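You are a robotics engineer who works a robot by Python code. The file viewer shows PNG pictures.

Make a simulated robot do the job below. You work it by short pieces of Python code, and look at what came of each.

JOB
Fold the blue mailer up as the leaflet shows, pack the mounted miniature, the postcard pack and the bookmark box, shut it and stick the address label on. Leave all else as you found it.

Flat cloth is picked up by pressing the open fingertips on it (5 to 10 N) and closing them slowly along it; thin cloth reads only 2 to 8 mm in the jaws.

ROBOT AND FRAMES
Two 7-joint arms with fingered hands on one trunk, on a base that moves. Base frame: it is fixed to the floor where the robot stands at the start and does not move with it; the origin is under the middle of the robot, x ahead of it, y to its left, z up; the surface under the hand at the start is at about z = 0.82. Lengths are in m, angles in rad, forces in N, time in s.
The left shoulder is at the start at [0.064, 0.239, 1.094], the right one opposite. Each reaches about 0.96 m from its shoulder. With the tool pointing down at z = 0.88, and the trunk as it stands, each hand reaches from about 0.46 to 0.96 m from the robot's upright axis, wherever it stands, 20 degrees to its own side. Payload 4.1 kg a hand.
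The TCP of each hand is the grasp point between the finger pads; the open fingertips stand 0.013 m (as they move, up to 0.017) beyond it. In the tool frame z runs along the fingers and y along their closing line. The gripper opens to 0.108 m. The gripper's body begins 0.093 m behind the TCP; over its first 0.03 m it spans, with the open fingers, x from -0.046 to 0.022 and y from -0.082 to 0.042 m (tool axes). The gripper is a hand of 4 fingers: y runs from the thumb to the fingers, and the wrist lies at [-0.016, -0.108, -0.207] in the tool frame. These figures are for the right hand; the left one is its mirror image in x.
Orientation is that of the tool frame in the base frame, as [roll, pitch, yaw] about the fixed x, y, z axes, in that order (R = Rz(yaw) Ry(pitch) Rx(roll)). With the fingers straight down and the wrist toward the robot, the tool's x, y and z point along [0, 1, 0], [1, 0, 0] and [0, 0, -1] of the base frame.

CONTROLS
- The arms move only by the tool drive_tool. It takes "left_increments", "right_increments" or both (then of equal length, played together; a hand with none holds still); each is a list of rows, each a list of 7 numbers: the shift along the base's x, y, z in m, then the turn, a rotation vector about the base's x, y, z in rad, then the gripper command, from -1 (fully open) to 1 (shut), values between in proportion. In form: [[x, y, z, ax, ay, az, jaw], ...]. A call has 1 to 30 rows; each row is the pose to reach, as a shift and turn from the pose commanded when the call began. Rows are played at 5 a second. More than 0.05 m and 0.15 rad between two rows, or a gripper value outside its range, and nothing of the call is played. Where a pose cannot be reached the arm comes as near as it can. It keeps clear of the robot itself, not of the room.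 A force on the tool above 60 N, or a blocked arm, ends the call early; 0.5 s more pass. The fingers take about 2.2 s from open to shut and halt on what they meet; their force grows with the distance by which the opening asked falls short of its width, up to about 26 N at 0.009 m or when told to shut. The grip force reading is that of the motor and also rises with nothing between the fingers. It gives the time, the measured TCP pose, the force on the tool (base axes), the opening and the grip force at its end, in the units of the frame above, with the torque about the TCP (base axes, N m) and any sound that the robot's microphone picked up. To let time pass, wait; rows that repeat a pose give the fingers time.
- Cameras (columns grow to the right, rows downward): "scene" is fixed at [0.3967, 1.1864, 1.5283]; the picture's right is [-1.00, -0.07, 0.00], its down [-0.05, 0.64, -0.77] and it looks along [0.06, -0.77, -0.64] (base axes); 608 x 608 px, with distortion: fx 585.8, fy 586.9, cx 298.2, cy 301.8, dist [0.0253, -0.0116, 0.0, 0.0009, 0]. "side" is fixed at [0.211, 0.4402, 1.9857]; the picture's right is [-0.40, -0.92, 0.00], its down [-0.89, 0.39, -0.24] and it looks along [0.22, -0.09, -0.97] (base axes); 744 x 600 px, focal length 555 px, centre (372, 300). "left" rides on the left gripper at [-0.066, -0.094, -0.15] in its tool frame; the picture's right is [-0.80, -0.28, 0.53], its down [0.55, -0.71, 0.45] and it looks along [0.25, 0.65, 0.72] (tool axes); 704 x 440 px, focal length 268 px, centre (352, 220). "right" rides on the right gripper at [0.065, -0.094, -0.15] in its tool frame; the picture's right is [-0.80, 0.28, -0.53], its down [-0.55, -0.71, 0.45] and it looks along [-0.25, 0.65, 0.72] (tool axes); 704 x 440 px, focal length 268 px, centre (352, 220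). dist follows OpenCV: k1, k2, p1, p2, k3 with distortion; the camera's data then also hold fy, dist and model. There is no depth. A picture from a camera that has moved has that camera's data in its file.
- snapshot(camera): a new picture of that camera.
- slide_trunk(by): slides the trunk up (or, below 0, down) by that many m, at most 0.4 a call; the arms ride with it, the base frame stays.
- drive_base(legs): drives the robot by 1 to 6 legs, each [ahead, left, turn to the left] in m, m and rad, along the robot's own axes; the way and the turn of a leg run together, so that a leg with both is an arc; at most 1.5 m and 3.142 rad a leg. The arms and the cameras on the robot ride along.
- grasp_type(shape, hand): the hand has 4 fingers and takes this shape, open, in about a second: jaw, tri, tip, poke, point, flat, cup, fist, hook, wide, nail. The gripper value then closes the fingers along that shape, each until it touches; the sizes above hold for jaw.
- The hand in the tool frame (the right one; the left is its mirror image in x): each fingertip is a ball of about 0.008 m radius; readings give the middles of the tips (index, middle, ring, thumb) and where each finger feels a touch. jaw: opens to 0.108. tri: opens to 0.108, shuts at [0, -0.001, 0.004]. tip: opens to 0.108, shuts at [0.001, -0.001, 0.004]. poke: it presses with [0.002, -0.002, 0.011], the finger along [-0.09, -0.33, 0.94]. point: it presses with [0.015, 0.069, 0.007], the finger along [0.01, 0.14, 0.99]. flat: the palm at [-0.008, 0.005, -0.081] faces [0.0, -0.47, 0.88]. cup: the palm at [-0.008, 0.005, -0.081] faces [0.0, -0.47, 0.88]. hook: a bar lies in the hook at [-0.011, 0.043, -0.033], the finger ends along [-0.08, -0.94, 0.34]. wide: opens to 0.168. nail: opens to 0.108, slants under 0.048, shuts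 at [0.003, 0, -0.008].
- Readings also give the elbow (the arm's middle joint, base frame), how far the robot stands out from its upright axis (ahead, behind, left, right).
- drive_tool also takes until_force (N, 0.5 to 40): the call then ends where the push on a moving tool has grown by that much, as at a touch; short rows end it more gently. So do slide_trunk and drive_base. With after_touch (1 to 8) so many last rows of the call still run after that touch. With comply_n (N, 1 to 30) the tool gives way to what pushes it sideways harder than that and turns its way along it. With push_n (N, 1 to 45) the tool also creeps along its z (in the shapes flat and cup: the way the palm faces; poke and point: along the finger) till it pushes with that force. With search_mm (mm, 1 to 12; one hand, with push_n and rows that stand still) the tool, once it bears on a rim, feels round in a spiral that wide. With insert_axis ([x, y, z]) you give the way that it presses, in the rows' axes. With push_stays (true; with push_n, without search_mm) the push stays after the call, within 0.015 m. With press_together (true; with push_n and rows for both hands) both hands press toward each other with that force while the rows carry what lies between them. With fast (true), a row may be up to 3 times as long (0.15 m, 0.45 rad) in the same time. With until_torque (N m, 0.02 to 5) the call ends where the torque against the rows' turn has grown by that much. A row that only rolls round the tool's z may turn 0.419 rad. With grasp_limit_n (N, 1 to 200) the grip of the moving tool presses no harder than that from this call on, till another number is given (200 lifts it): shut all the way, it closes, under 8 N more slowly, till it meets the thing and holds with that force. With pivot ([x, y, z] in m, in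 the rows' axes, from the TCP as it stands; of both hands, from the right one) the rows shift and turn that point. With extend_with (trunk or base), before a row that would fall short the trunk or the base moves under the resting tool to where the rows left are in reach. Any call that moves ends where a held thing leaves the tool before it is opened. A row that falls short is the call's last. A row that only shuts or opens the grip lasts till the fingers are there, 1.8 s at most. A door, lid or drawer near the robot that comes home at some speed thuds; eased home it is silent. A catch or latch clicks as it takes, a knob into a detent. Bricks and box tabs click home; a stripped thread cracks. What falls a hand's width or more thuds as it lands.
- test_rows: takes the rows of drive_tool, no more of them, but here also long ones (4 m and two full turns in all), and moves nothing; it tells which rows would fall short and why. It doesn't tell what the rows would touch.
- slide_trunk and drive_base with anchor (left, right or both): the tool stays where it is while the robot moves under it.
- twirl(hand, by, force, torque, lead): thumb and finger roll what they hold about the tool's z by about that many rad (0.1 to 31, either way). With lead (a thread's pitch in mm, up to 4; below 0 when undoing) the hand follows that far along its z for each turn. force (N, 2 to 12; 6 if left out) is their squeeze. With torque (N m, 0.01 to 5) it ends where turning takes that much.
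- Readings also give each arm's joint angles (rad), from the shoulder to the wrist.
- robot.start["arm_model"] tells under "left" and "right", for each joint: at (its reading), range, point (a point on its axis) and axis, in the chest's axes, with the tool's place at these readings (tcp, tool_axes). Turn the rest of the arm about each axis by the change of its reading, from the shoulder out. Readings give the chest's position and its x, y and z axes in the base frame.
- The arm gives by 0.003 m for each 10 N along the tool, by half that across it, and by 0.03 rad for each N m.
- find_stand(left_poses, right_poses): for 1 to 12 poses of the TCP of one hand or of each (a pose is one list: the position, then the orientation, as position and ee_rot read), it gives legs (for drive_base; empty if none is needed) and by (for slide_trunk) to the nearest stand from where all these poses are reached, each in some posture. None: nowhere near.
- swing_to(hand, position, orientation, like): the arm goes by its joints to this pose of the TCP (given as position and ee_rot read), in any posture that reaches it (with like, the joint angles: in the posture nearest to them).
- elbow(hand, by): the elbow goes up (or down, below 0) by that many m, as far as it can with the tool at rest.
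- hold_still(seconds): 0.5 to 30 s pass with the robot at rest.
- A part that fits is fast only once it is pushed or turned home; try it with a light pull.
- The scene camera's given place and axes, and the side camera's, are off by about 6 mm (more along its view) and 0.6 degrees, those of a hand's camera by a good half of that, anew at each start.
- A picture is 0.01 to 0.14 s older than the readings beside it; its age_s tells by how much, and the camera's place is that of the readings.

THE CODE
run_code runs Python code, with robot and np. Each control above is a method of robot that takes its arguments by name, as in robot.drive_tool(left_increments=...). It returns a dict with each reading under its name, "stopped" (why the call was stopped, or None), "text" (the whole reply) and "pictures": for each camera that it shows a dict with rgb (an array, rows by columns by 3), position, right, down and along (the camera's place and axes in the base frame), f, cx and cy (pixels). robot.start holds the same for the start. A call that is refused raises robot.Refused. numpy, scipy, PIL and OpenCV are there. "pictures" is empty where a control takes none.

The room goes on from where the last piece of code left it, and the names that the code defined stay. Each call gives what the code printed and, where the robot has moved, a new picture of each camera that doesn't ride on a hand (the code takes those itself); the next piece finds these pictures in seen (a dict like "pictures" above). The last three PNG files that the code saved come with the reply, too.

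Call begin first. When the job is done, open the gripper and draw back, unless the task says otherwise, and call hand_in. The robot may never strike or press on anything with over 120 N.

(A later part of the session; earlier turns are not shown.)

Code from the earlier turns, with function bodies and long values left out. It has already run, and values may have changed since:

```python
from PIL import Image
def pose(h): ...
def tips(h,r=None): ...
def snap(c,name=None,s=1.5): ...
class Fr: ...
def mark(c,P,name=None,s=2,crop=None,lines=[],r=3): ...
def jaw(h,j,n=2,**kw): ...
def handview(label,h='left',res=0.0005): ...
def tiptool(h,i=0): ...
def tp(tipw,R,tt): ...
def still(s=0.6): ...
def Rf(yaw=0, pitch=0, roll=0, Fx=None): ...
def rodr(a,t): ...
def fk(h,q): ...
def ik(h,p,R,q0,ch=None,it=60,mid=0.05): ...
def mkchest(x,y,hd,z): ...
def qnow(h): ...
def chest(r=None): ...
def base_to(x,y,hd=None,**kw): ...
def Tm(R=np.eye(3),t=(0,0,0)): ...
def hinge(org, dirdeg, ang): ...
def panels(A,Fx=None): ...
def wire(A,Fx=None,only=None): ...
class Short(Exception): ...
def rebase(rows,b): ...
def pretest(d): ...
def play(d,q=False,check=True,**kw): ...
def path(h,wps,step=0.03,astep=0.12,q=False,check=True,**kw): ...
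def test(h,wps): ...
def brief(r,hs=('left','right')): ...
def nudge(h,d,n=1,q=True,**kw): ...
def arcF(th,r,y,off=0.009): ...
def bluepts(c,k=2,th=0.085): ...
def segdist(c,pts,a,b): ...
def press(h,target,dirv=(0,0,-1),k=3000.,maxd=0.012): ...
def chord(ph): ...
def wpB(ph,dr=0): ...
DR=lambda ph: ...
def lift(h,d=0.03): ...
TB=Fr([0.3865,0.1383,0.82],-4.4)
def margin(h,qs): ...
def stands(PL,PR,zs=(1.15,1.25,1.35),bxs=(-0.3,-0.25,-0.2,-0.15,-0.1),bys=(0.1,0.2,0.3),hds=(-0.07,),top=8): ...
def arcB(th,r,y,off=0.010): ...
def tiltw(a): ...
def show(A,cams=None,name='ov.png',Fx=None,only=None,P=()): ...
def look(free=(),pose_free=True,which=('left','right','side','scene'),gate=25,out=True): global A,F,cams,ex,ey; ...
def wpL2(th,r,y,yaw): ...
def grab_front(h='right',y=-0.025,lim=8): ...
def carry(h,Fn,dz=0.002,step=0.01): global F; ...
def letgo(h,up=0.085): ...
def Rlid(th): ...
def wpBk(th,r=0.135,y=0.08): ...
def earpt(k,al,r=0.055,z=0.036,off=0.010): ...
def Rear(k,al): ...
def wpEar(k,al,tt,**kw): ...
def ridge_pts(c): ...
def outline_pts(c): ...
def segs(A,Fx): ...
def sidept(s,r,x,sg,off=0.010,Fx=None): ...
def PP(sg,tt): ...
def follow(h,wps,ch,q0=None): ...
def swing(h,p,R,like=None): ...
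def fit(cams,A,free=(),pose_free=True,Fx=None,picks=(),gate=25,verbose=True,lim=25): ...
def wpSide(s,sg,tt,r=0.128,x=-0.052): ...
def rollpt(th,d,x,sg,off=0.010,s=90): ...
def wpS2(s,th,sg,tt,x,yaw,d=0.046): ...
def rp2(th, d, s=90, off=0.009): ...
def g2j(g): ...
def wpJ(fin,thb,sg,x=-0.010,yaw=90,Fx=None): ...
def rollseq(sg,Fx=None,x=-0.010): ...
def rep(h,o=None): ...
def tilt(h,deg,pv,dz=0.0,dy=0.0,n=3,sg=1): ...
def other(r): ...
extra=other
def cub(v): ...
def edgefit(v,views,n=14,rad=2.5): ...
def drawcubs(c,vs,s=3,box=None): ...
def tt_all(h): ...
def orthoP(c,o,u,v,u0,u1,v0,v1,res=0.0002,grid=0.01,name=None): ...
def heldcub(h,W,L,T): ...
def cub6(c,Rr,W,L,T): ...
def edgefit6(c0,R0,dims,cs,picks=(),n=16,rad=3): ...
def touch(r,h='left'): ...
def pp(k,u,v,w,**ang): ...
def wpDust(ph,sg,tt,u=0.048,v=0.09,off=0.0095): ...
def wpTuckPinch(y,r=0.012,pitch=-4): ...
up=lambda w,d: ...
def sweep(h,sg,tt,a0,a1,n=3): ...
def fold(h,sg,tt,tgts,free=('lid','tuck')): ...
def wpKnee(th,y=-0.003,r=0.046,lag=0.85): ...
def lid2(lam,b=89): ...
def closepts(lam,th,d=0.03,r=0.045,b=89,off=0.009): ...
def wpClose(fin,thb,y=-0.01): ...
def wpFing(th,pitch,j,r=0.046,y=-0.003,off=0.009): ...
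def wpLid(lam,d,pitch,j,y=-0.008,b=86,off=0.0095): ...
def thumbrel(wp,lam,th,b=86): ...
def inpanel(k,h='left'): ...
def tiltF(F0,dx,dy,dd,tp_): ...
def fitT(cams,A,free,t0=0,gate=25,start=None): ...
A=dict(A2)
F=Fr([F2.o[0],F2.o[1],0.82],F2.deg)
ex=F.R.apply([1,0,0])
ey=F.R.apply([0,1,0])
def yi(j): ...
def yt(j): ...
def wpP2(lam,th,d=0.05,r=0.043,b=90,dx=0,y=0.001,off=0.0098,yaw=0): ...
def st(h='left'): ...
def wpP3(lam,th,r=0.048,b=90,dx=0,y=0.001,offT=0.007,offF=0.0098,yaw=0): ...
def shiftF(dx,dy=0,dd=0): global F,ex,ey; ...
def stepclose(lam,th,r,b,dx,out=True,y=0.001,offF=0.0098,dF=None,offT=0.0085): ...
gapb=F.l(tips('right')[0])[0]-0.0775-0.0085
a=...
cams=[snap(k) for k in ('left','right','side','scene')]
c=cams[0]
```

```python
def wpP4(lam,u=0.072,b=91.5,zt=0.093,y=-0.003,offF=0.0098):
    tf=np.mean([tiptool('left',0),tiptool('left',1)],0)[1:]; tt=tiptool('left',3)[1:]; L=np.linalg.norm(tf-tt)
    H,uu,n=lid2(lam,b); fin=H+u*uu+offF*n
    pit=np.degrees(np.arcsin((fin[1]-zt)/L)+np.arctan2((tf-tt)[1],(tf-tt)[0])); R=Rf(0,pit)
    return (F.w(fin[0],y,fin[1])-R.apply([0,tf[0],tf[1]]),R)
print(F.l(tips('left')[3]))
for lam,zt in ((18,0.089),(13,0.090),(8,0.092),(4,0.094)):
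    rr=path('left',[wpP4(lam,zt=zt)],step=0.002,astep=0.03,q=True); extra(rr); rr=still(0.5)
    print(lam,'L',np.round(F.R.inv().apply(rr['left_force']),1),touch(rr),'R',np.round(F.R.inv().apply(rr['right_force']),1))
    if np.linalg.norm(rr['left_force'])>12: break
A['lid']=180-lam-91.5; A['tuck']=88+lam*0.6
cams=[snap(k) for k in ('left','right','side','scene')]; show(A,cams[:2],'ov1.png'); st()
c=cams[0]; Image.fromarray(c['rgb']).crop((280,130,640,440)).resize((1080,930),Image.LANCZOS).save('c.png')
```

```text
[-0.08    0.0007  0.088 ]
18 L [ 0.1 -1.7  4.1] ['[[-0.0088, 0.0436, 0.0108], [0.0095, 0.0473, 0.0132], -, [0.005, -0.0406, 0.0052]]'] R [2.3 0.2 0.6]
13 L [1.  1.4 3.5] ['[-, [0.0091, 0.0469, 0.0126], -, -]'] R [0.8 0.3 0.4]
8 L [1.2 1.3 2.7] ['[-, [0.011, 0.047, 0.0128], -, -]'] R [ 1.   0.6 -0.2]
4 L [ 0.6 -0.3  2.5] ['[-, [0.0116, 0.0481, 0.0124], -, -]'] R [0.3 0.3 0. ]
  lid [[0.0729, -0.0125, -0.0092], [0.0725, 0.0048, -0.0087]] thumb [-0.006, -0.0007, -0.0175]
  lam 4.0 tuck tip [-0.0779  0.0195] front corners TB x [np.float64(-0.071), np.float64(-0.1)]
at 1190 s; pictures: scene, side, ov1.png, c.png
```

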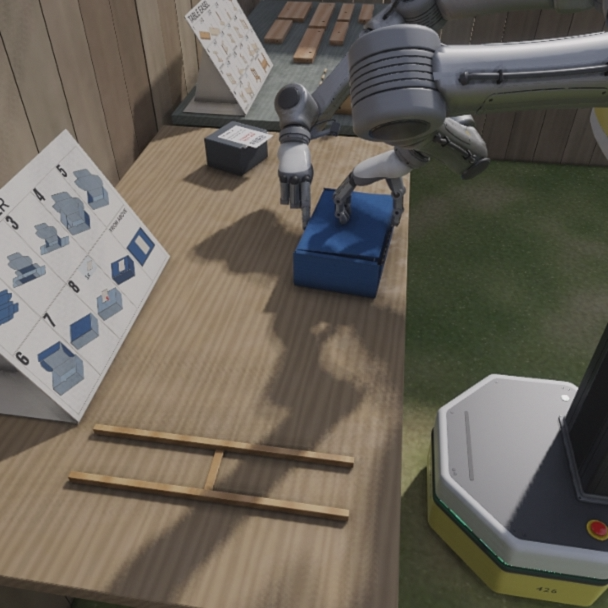

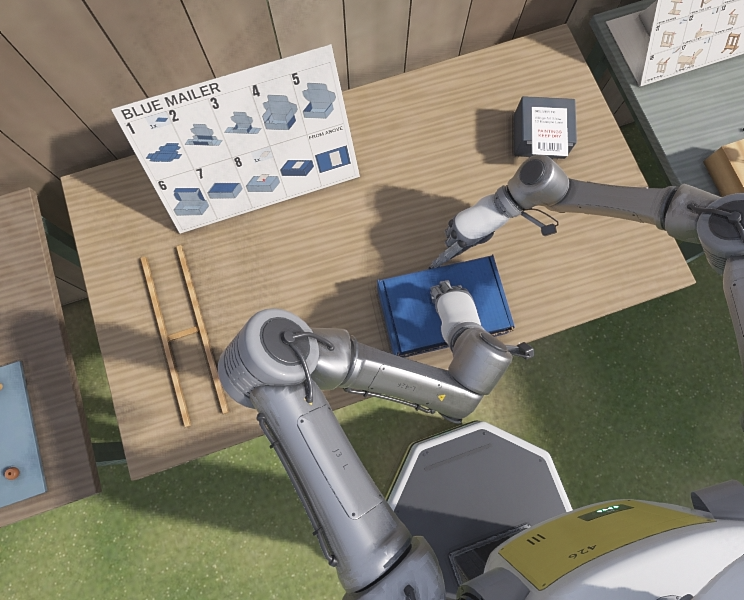

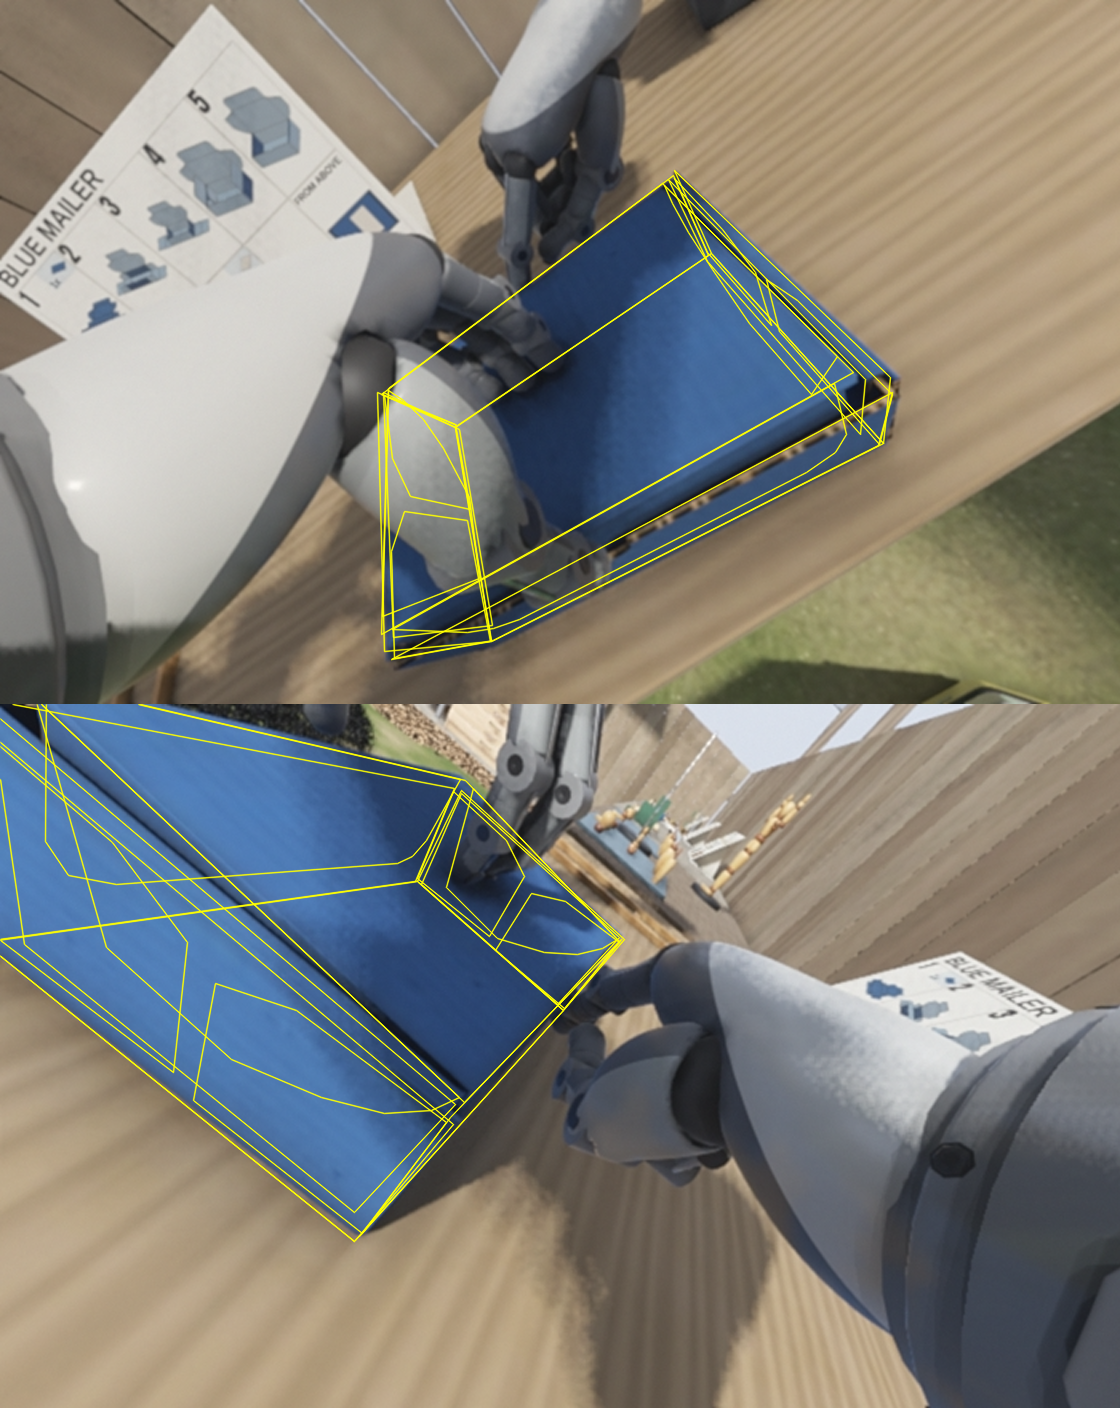

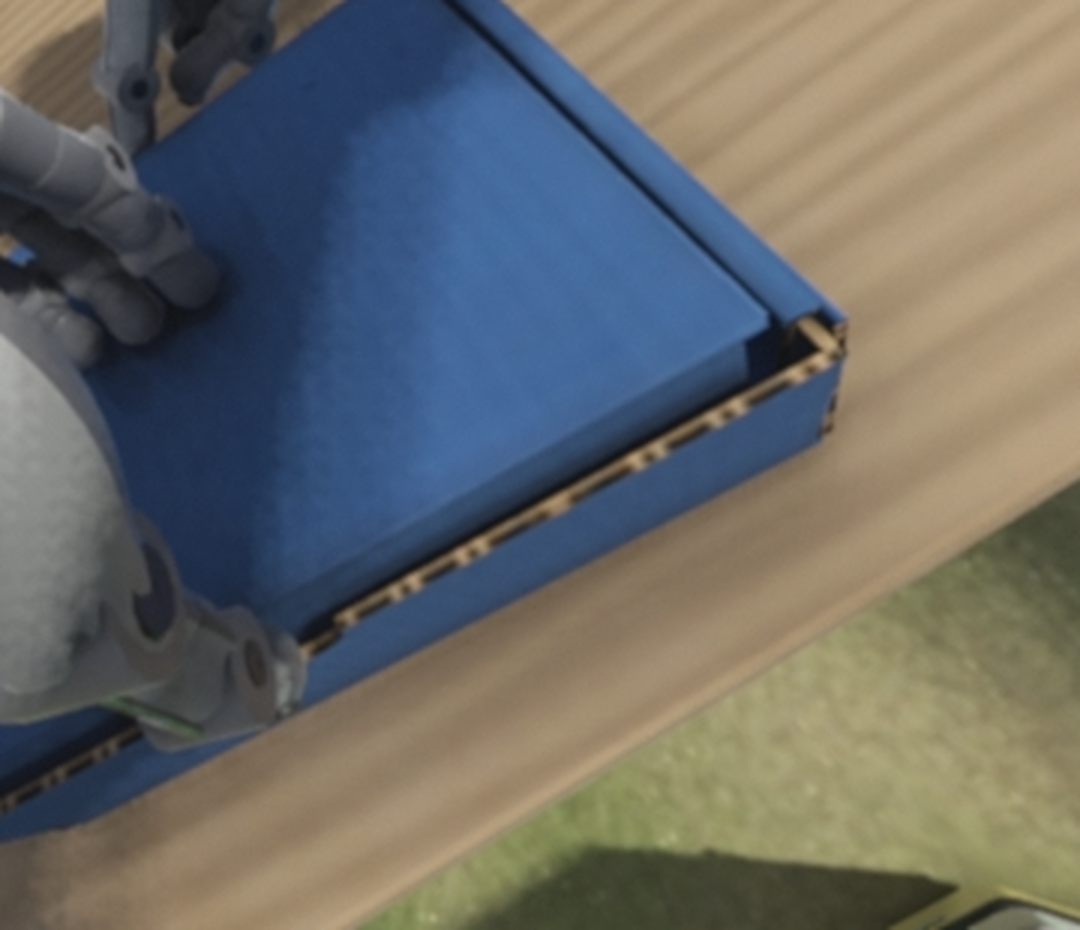

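```python
for lam,zt in ((2,0.095),(0.5,0.095),(-0.7,0.095),(-1.8,0.095),(-2.8,0.095)):
    rr=path('left',[wpP4(lam,zt=zt)],step=0.001,astep=0.03,q=True); extra(rr); rr=still(0.6); extra(rr)
    print(lam,'z %.4f'%F.l(tips('left')[1])[2],'L',np.round(F.R.inv().apply(rr['left_force']),1),touch(rr),'R',np.round(F.R.inv().apply(rr['right_force']),1))
    if np.linalg.norm(rr['left_force'])>7: break
c=snap('left'); Image.fromarray(c['rgb']).crop((280,90,640,440)).resize((1080,1050),Image.LANCZOS).save('c.png')
c=snap('right'); Image.fromarray(c['rgb']).resize((1126,704),Image.LANCZOS).save('a.png')
```

```text
2 z 0.0897 L [ 0.2  0.5 -0.3] ['[[-0.0127, 0.0518, 0.0132], -, -, -]'] R [ 0.4 -0.5 -0.4]
0.5 z 0.0872 L [-0.2  0.5  2.7] ['[-, [0.013, 0.0479, 0.013], -, -]'] R [-0.2  0.2 -0.7]
-0.7 z 0.0856 L [0.3 0.9 1.1] ['[-, [0.0126, 0.0476, 0.013], -, -]'] R [ 0.7  1.  -0.2]
-1.8 z 0.0851 L [-0.8 -0.7  0.3] [] R [ 0.5  0.4 -0.9]
-2.8 z 0.0845 L [-0.4  0.5  4.8] ['[-, [0.0131, 0.0467, 0.0127], -, -]'] R [ 1.1 -0.3 -0.4]
at 1196 s; pictures: scene, side, c.png, a.png
```

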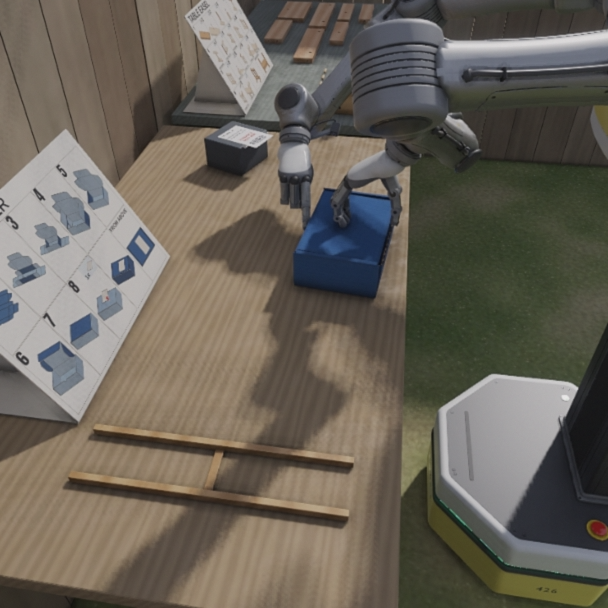

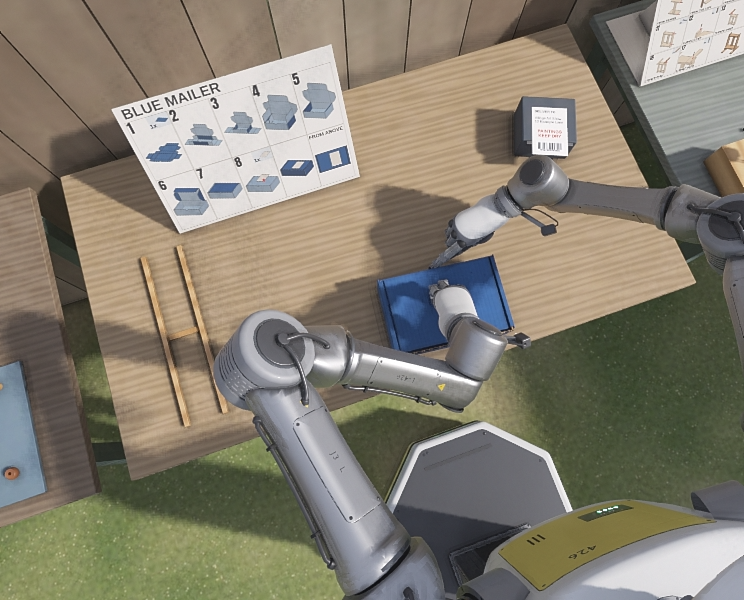

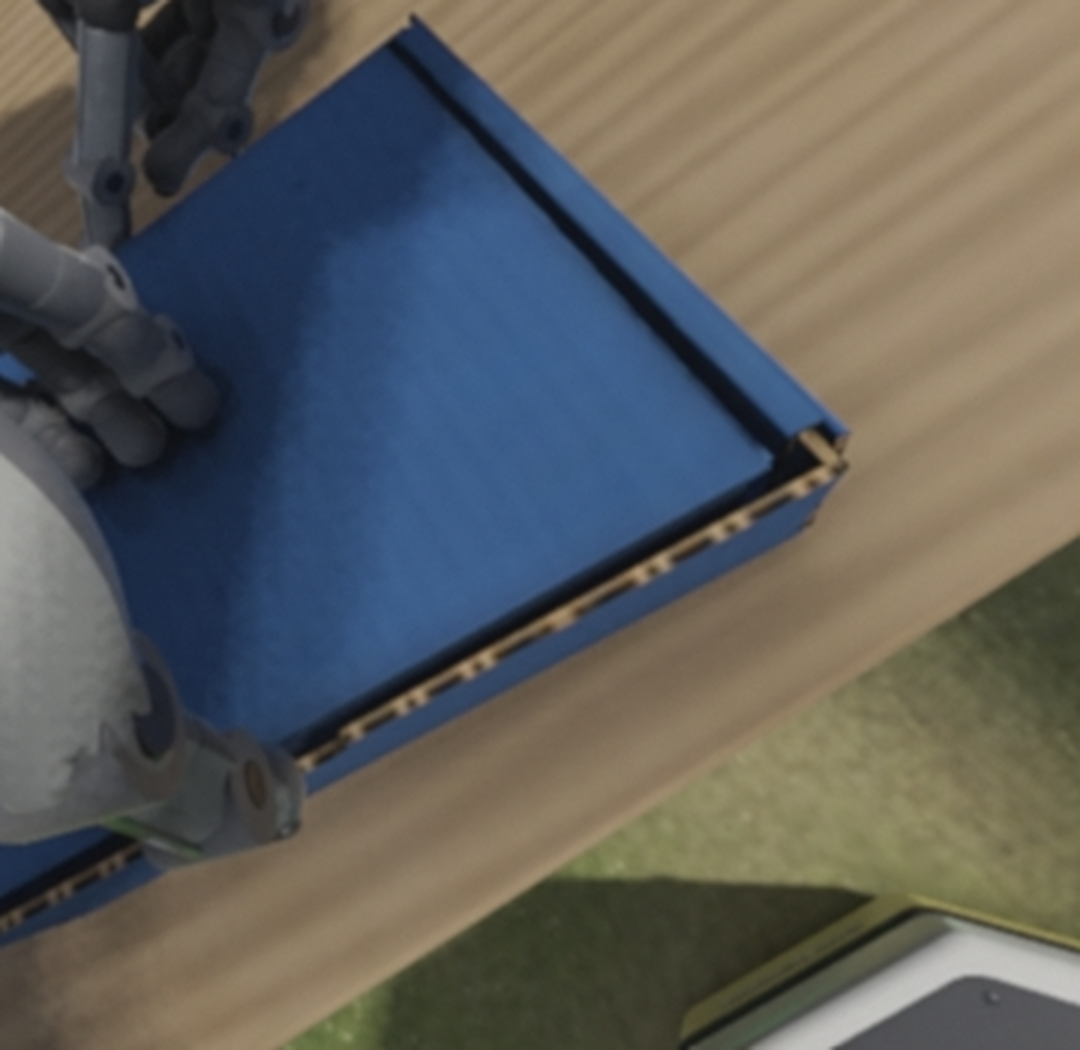

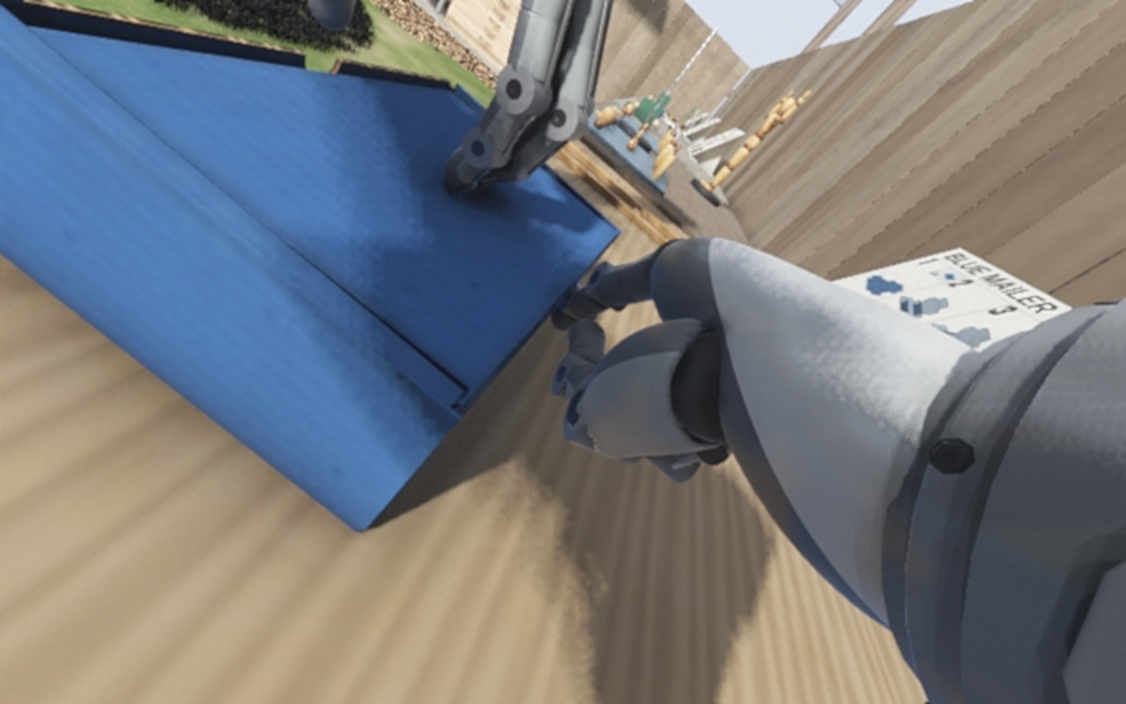

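```python
r=nudge('left',[0,0,0.006],6); extra(r); r=still(1.0); print(np.round(r['left_force'],1),touch(r))
r=nudge('left',[0,0,0.03],6); extra(r); r=still(1.0); print(np.round(r['left_force'],1),touch(r))
r=nudge('right',0.02*ex,4); extra(r); r=still(2.0); extra(r)
A['lid']=89; A['b']=91; A['tuck']=87
look(free=('lid','b','f'),gate=12); st()
c=cams[1]; Image.fromarray(c['rgb']).resize((1126,704),Image.LANCZOS).save('a.png')
```

```text
[0.3 0.3 0.3] []
[-0.4 -0.1  0.1] []
fit: o [0.3808 0.2016 0.82  ] deg -10.59 {'lid': 91.8, 'b': 92.5, 'f': 88.6} median px 0.43 n [450, 240, 100, 104]
  lid [[0.0658, -0.0116, -0.0452], [0.0657, 0.0071, -0.0452]] thumb [-0.0641, 0.0024, -0.0132]
  lam -4.3 tuck tip [-0.0734 -0.0022] front corners TB x [np.float64(-0.075), np.float64(-0.1)]
at 1205 s; pictures: scene, side, ov1.png, ov2.png, a.png
```

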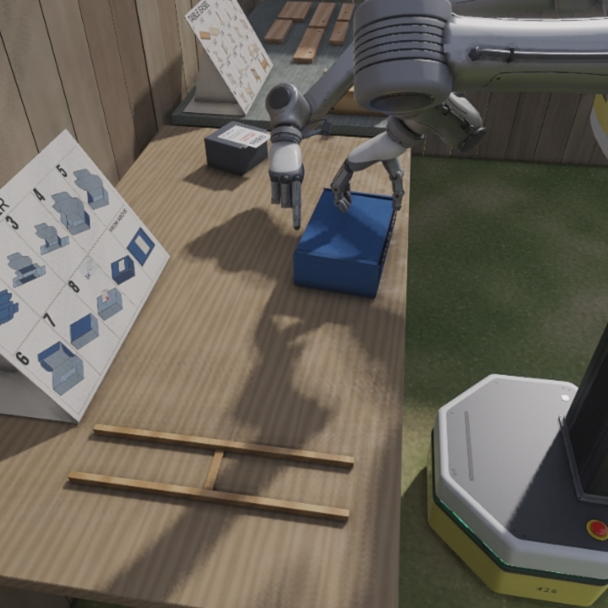

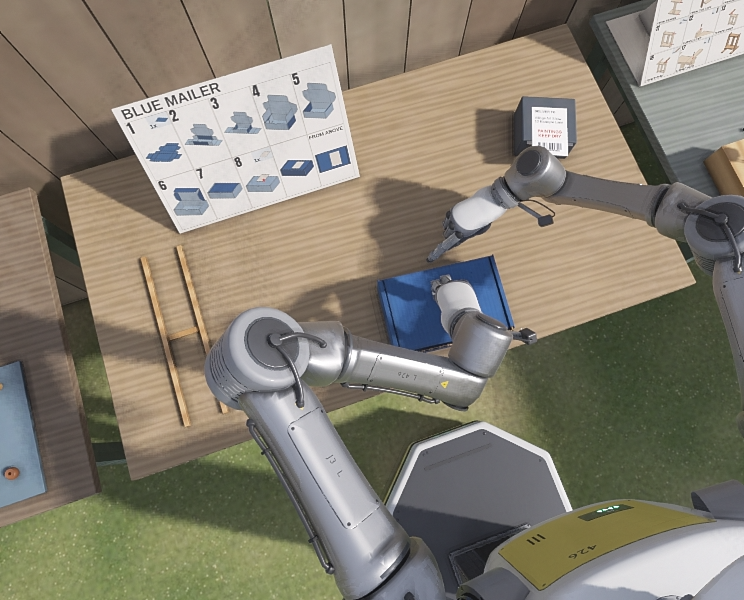

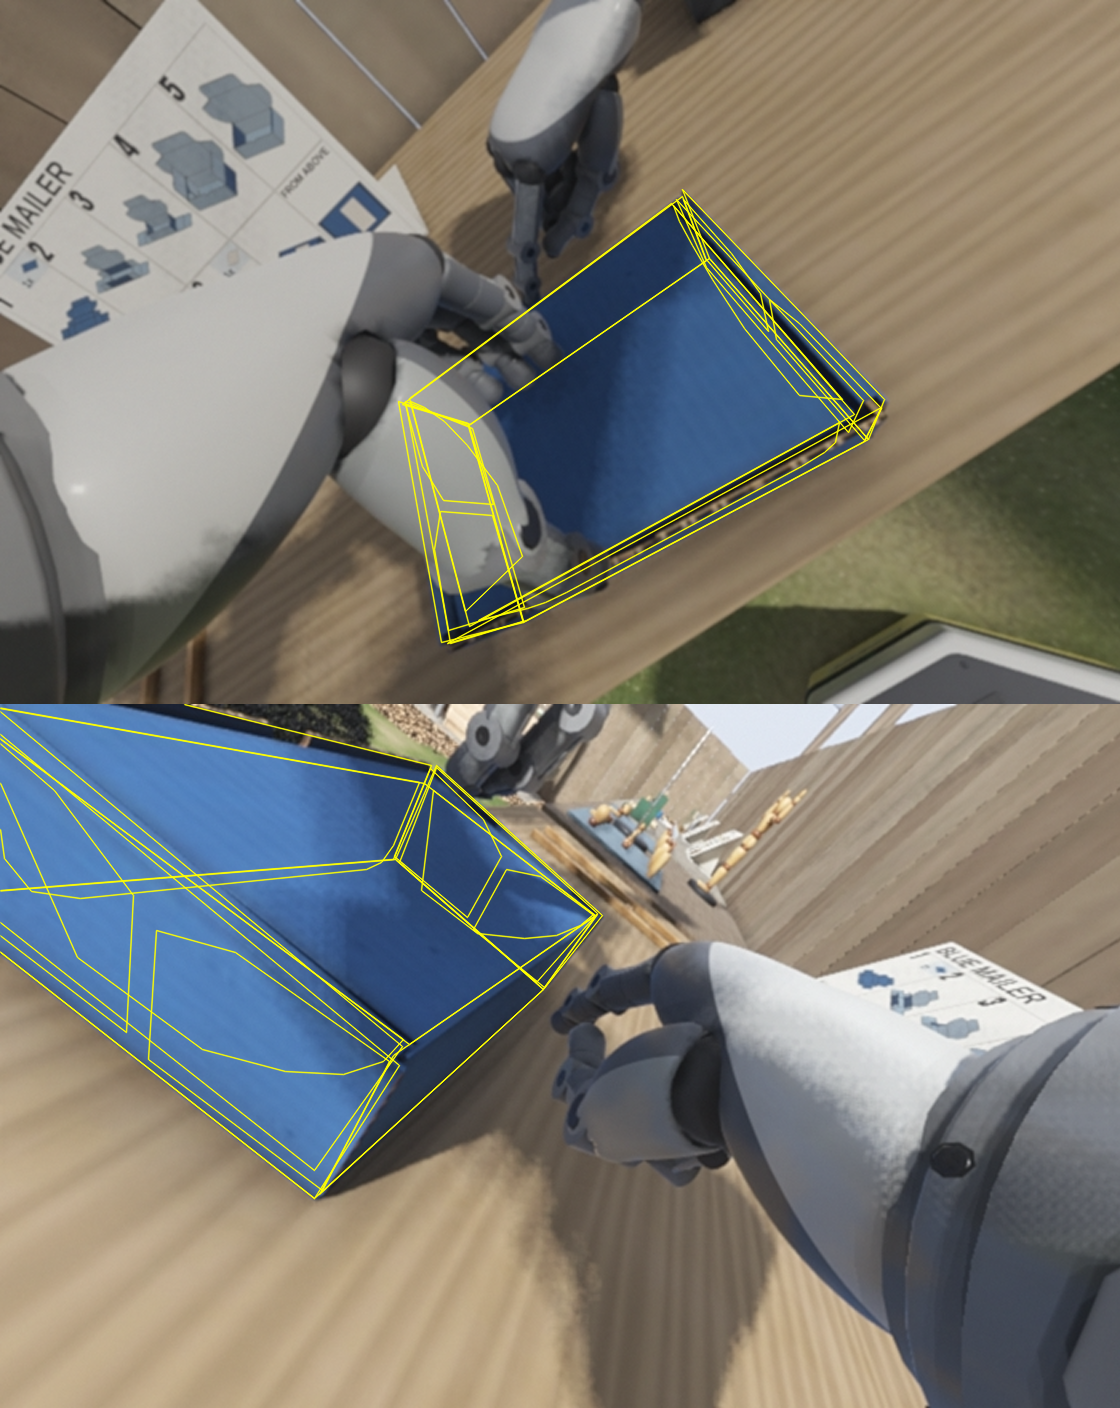

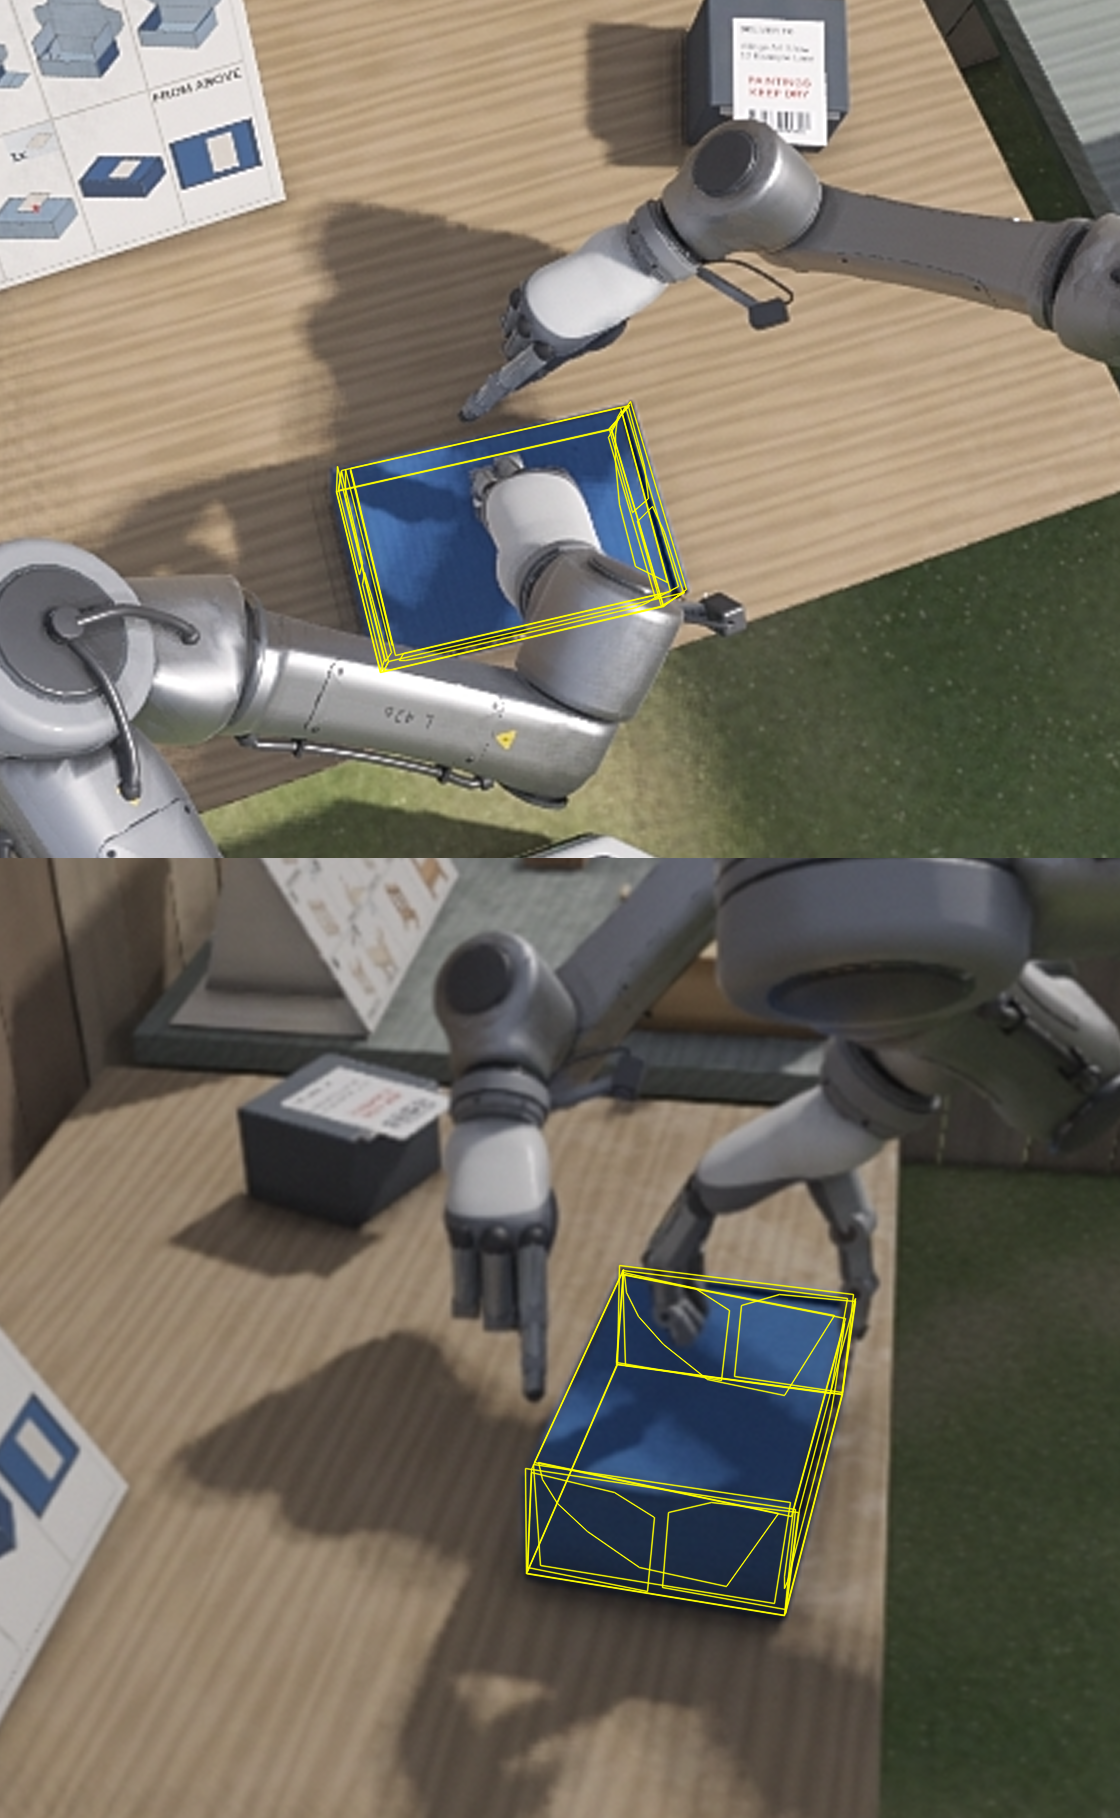

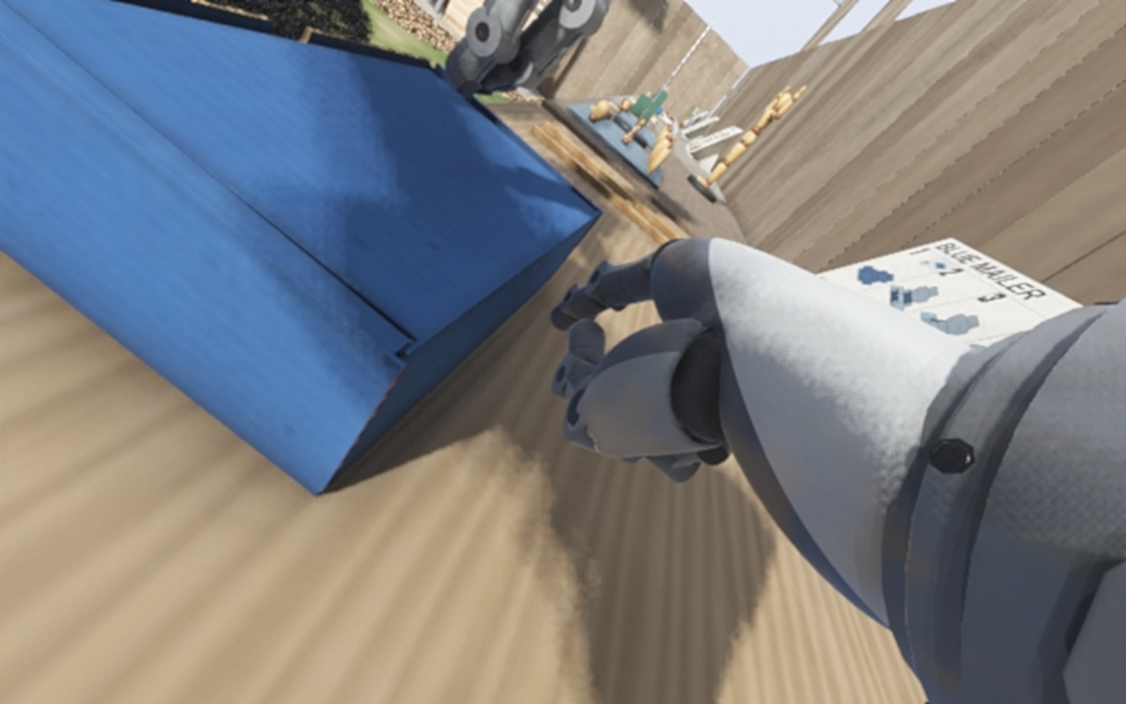

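```python
A['lid']=91.3; A['b']=91.5; A['f']=88; A['tuck']=86
p0,R0=pose('right')
r=path('right',[(p0+[0,0,0.10],R0),(TB.w(0.10,-0.20,0.20),Rf(45,15,Fx=TB))],step=0.025); extra(r)
camoffL=np.array([-0.066,-0.094,-0.15])
Rl=Rf(12,15,Fx=TB); pl=TB.w(0.14,0.17,0.30)-Rl.apply(camoffL); print(TB.l(pl))
p0,R0=pose('left'); wl=[(p0+[0,0,0.06],R0),(pl,Rl)]
if test('left',wl): r=path('left',wl,step=0.025); extra(r)
still(0.5)
cL=snap('left'); Image.fromarray(cL['rgb']).resize((1408,880),Image.LANCZOS).save('a.png')
cR=snap('right'); Image.fromarray(cR['rgb']).resize((1408,880),Image.LANCZOS).save('b.png')
```

```text
t=1207.8 stopped=None
 right pF=[ 0.138  -0.2474  0.1996] F=[-0.1, 0.8, 0.4] T=[0.01, 0.0, 0.0] gap=0.0000 ff=0.0 q=[ 1.37  1.39 -1.87  1.82 -0.2   0.1   1.73]
[0.2531 0.2615 0.1794]
every row is in reach
t=1211.9 stopped=None
 left pF=[0.2417 0.2265 0.1814] F=[1.0, -0.3, -0.2] T=[0.03, -0.04, 0.02] gap=0.0811 ff=0.1 q=[ 1.52  0.86 -1.93  1.66  0.51 -0.97  1.97]
at 1212 s; pictures: scene, side, a.png, b.png
```

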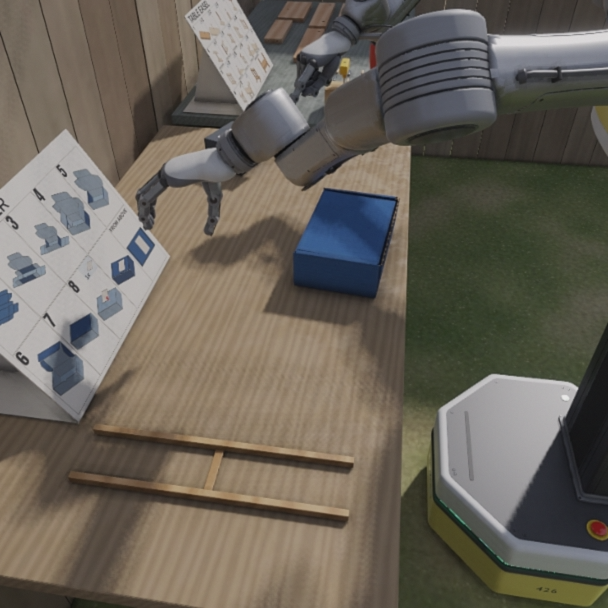

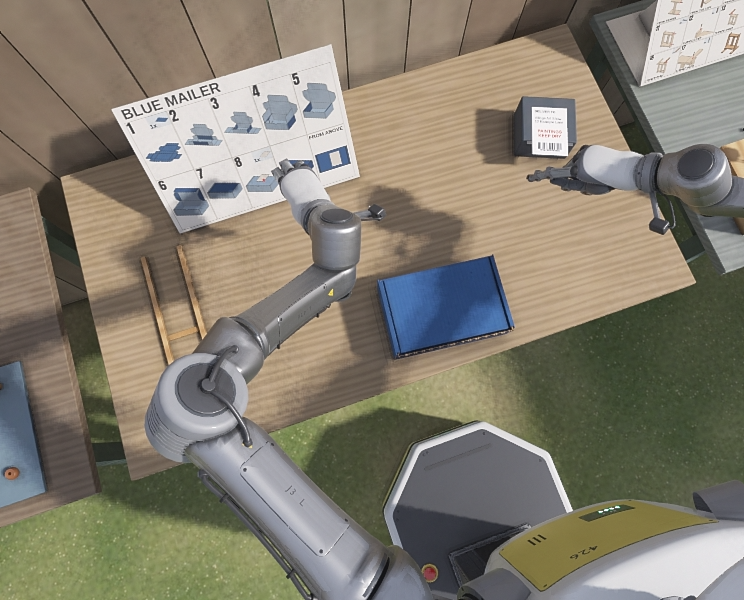

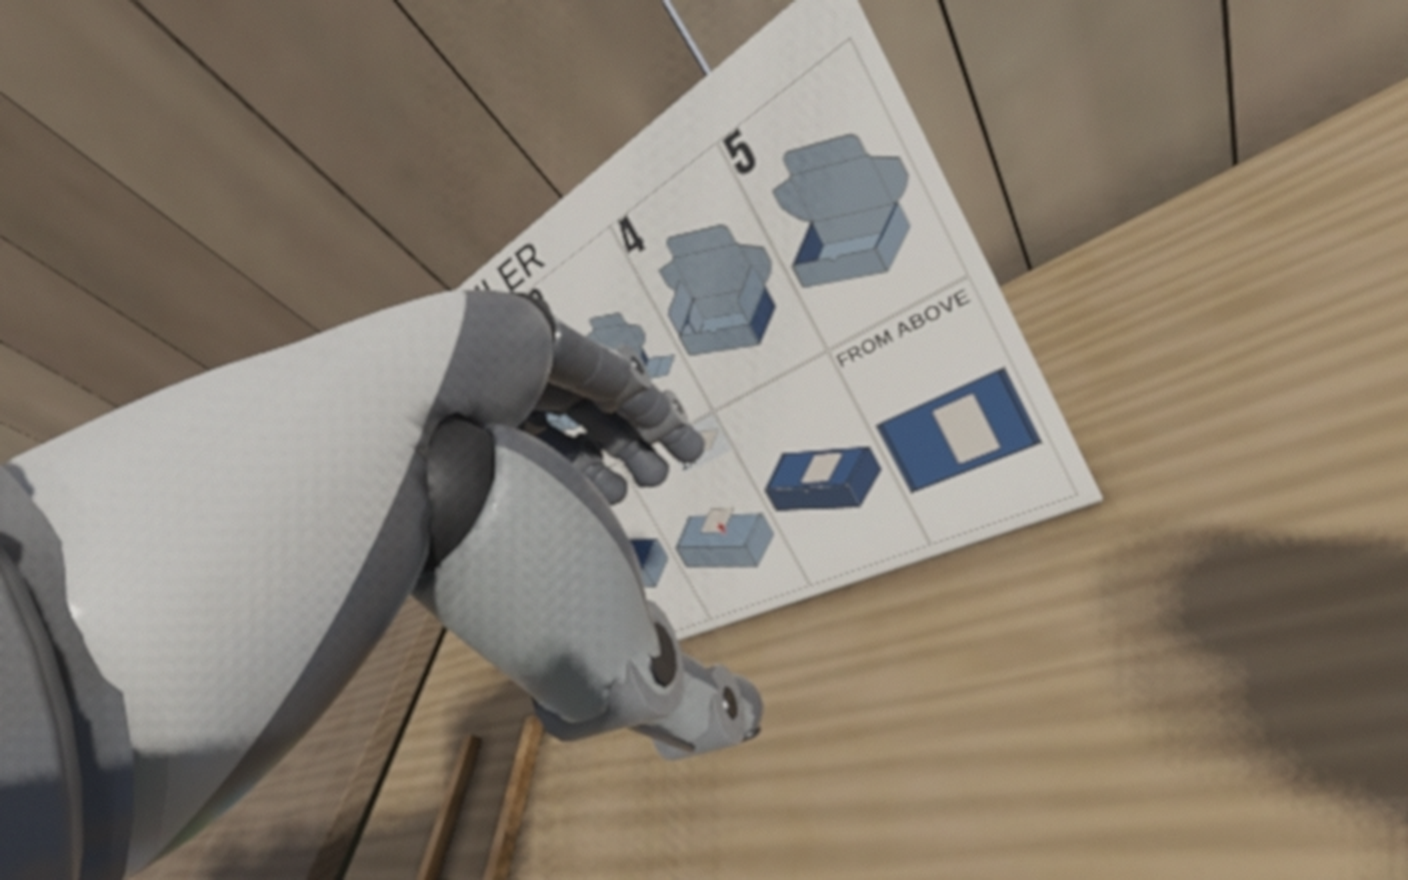

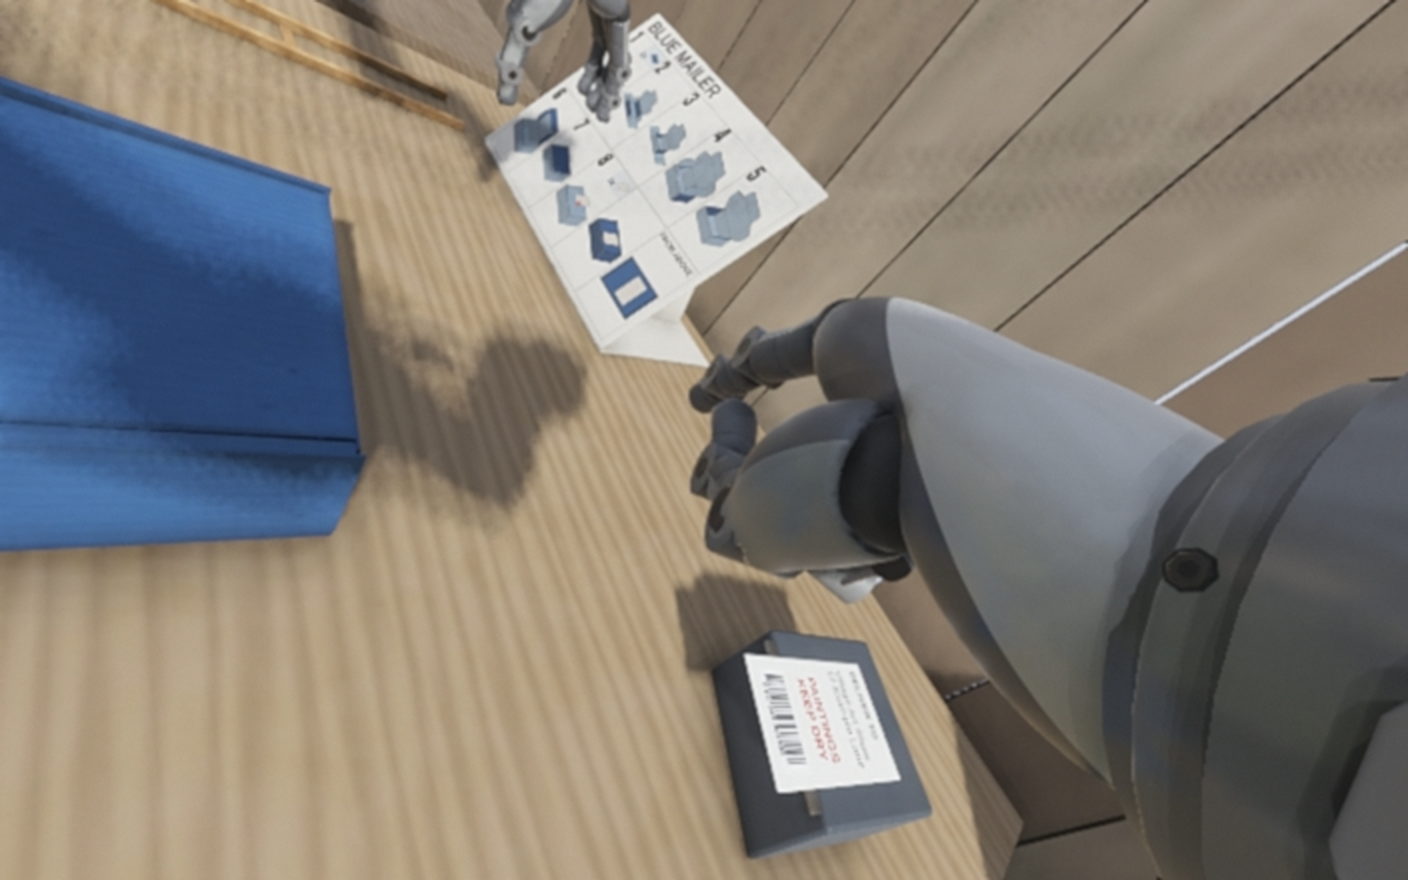

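```python
import cv2
img=cL['rgb']; S=8; x0,y0=425,172
cr=np.array(Image.fromarray(img).crop((x0,y0,x0+110,y0+85)).resize((110*S,85*S),Image.BICUBIC)).astype(float)
blue=((cr[...,2]-cr[...,0])>12)|(cr.sum(2)<270)
import scipy.ndimage as ndi
lab,n=ndi.label(blue); k=np.argmax(ndi.sum(blue,lab,range(1,n+1)))+1; m=lab==k; full=ndi.binary_fill_holes(m); hole=full&~m
lab,n=ndi.label(hole); k=np.argmax(ndi.sum(hole,lab,range(1,n+1)))+1; hole=lab==k
def quad(mask):
    cnt=max(cv2.findContours(mask.astype(np.uint8),cv2.RETR_EXTERNAL,cv2.CHAIN_APPROX_NONE)[0],key=len)[:,0,:].astype(float)
    for e in np.arange(0.01,0.1,0.005):
        q=cv2.approxPolyDP(cnt.astype(np.float32)[:,None],e*len(cnt),True)[:,0]
        if len(q)==4: break
    L=[]
    for i in range(4):
        a,b=q[i],q[(i+1)%4]; d=(b-a)/np.linalg.norm(b-a); t=(cnt-a)@d/np.linalg.norm(b-a); nn=np.abs((cnt-a)@[-d[1],d[0]])
        P=cnt[(t>0.15)&(t<0.85)&(nn<0.08*np.linalg.norm(b-a)+4)]; c_=P.mean(0); u=np.linalg.svd(P-c_)[2][1]; L.append(np.r_[u,-u@c_])
    Q=np.array([np.cross(L[i-1],L[i]) for i in range(4)]); return Q[:,:2]/Q[:,2:]
qb=quad(full); ql=quad(hole); print(qb,ql)
def order(q):
    c_=q.mean(0); a=np.arctan2(q[:,1]-c_[1],q[:,0]-c_[0]); return q[np.argsort((a+np.pi+0.45)%(2*np.pi))]
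qb=order(qb); print(qb)
dst=np.array([[-120,-79],[120,-79],[120,79],[-120,79]],np.float32)
H=cv2.getPerspectiveTransform(qb.astype(np.float32),dst); Lq=cv2.perspectiveTransform(ql[None].astype(np.float32),H)[0]; print(np.round(Lq,1),Lq.mean(0))
M=np.array([[4,0,560],[0,4,400],[0,0,1.]])@H
Image.fromarray(cv2.warpPerspective(cr.astype(np.uint8),M,(1120,800))).save('a.png')
Image.fromarray(img).crop((325,195,455,300)).resize((1170,945),Image.LANCZOS).save('b.png')
```

```text
[[614.8356  93.3896]
 [104.7077 324.2711]
 [246.336  592.6291]
 [766.0594 393.5804]] [[491.6218 196.0367]
 [327.4521 269.3158]
 [436.7959 480.44  ]
 [602.057  414.5485]]
[[104.7077 324.2711]
 [614.8356  93.3896]
 [766.0594 393.5804]
 [246.336  592.6291]]
[[ 57.8 -58.5]
 [-18.2 -58.3]
 [-18.2  60.4]
 [ 57.4  59.8]] [19.7062  0.8463]
at 1212 s; pictures: a.png, b.png
```

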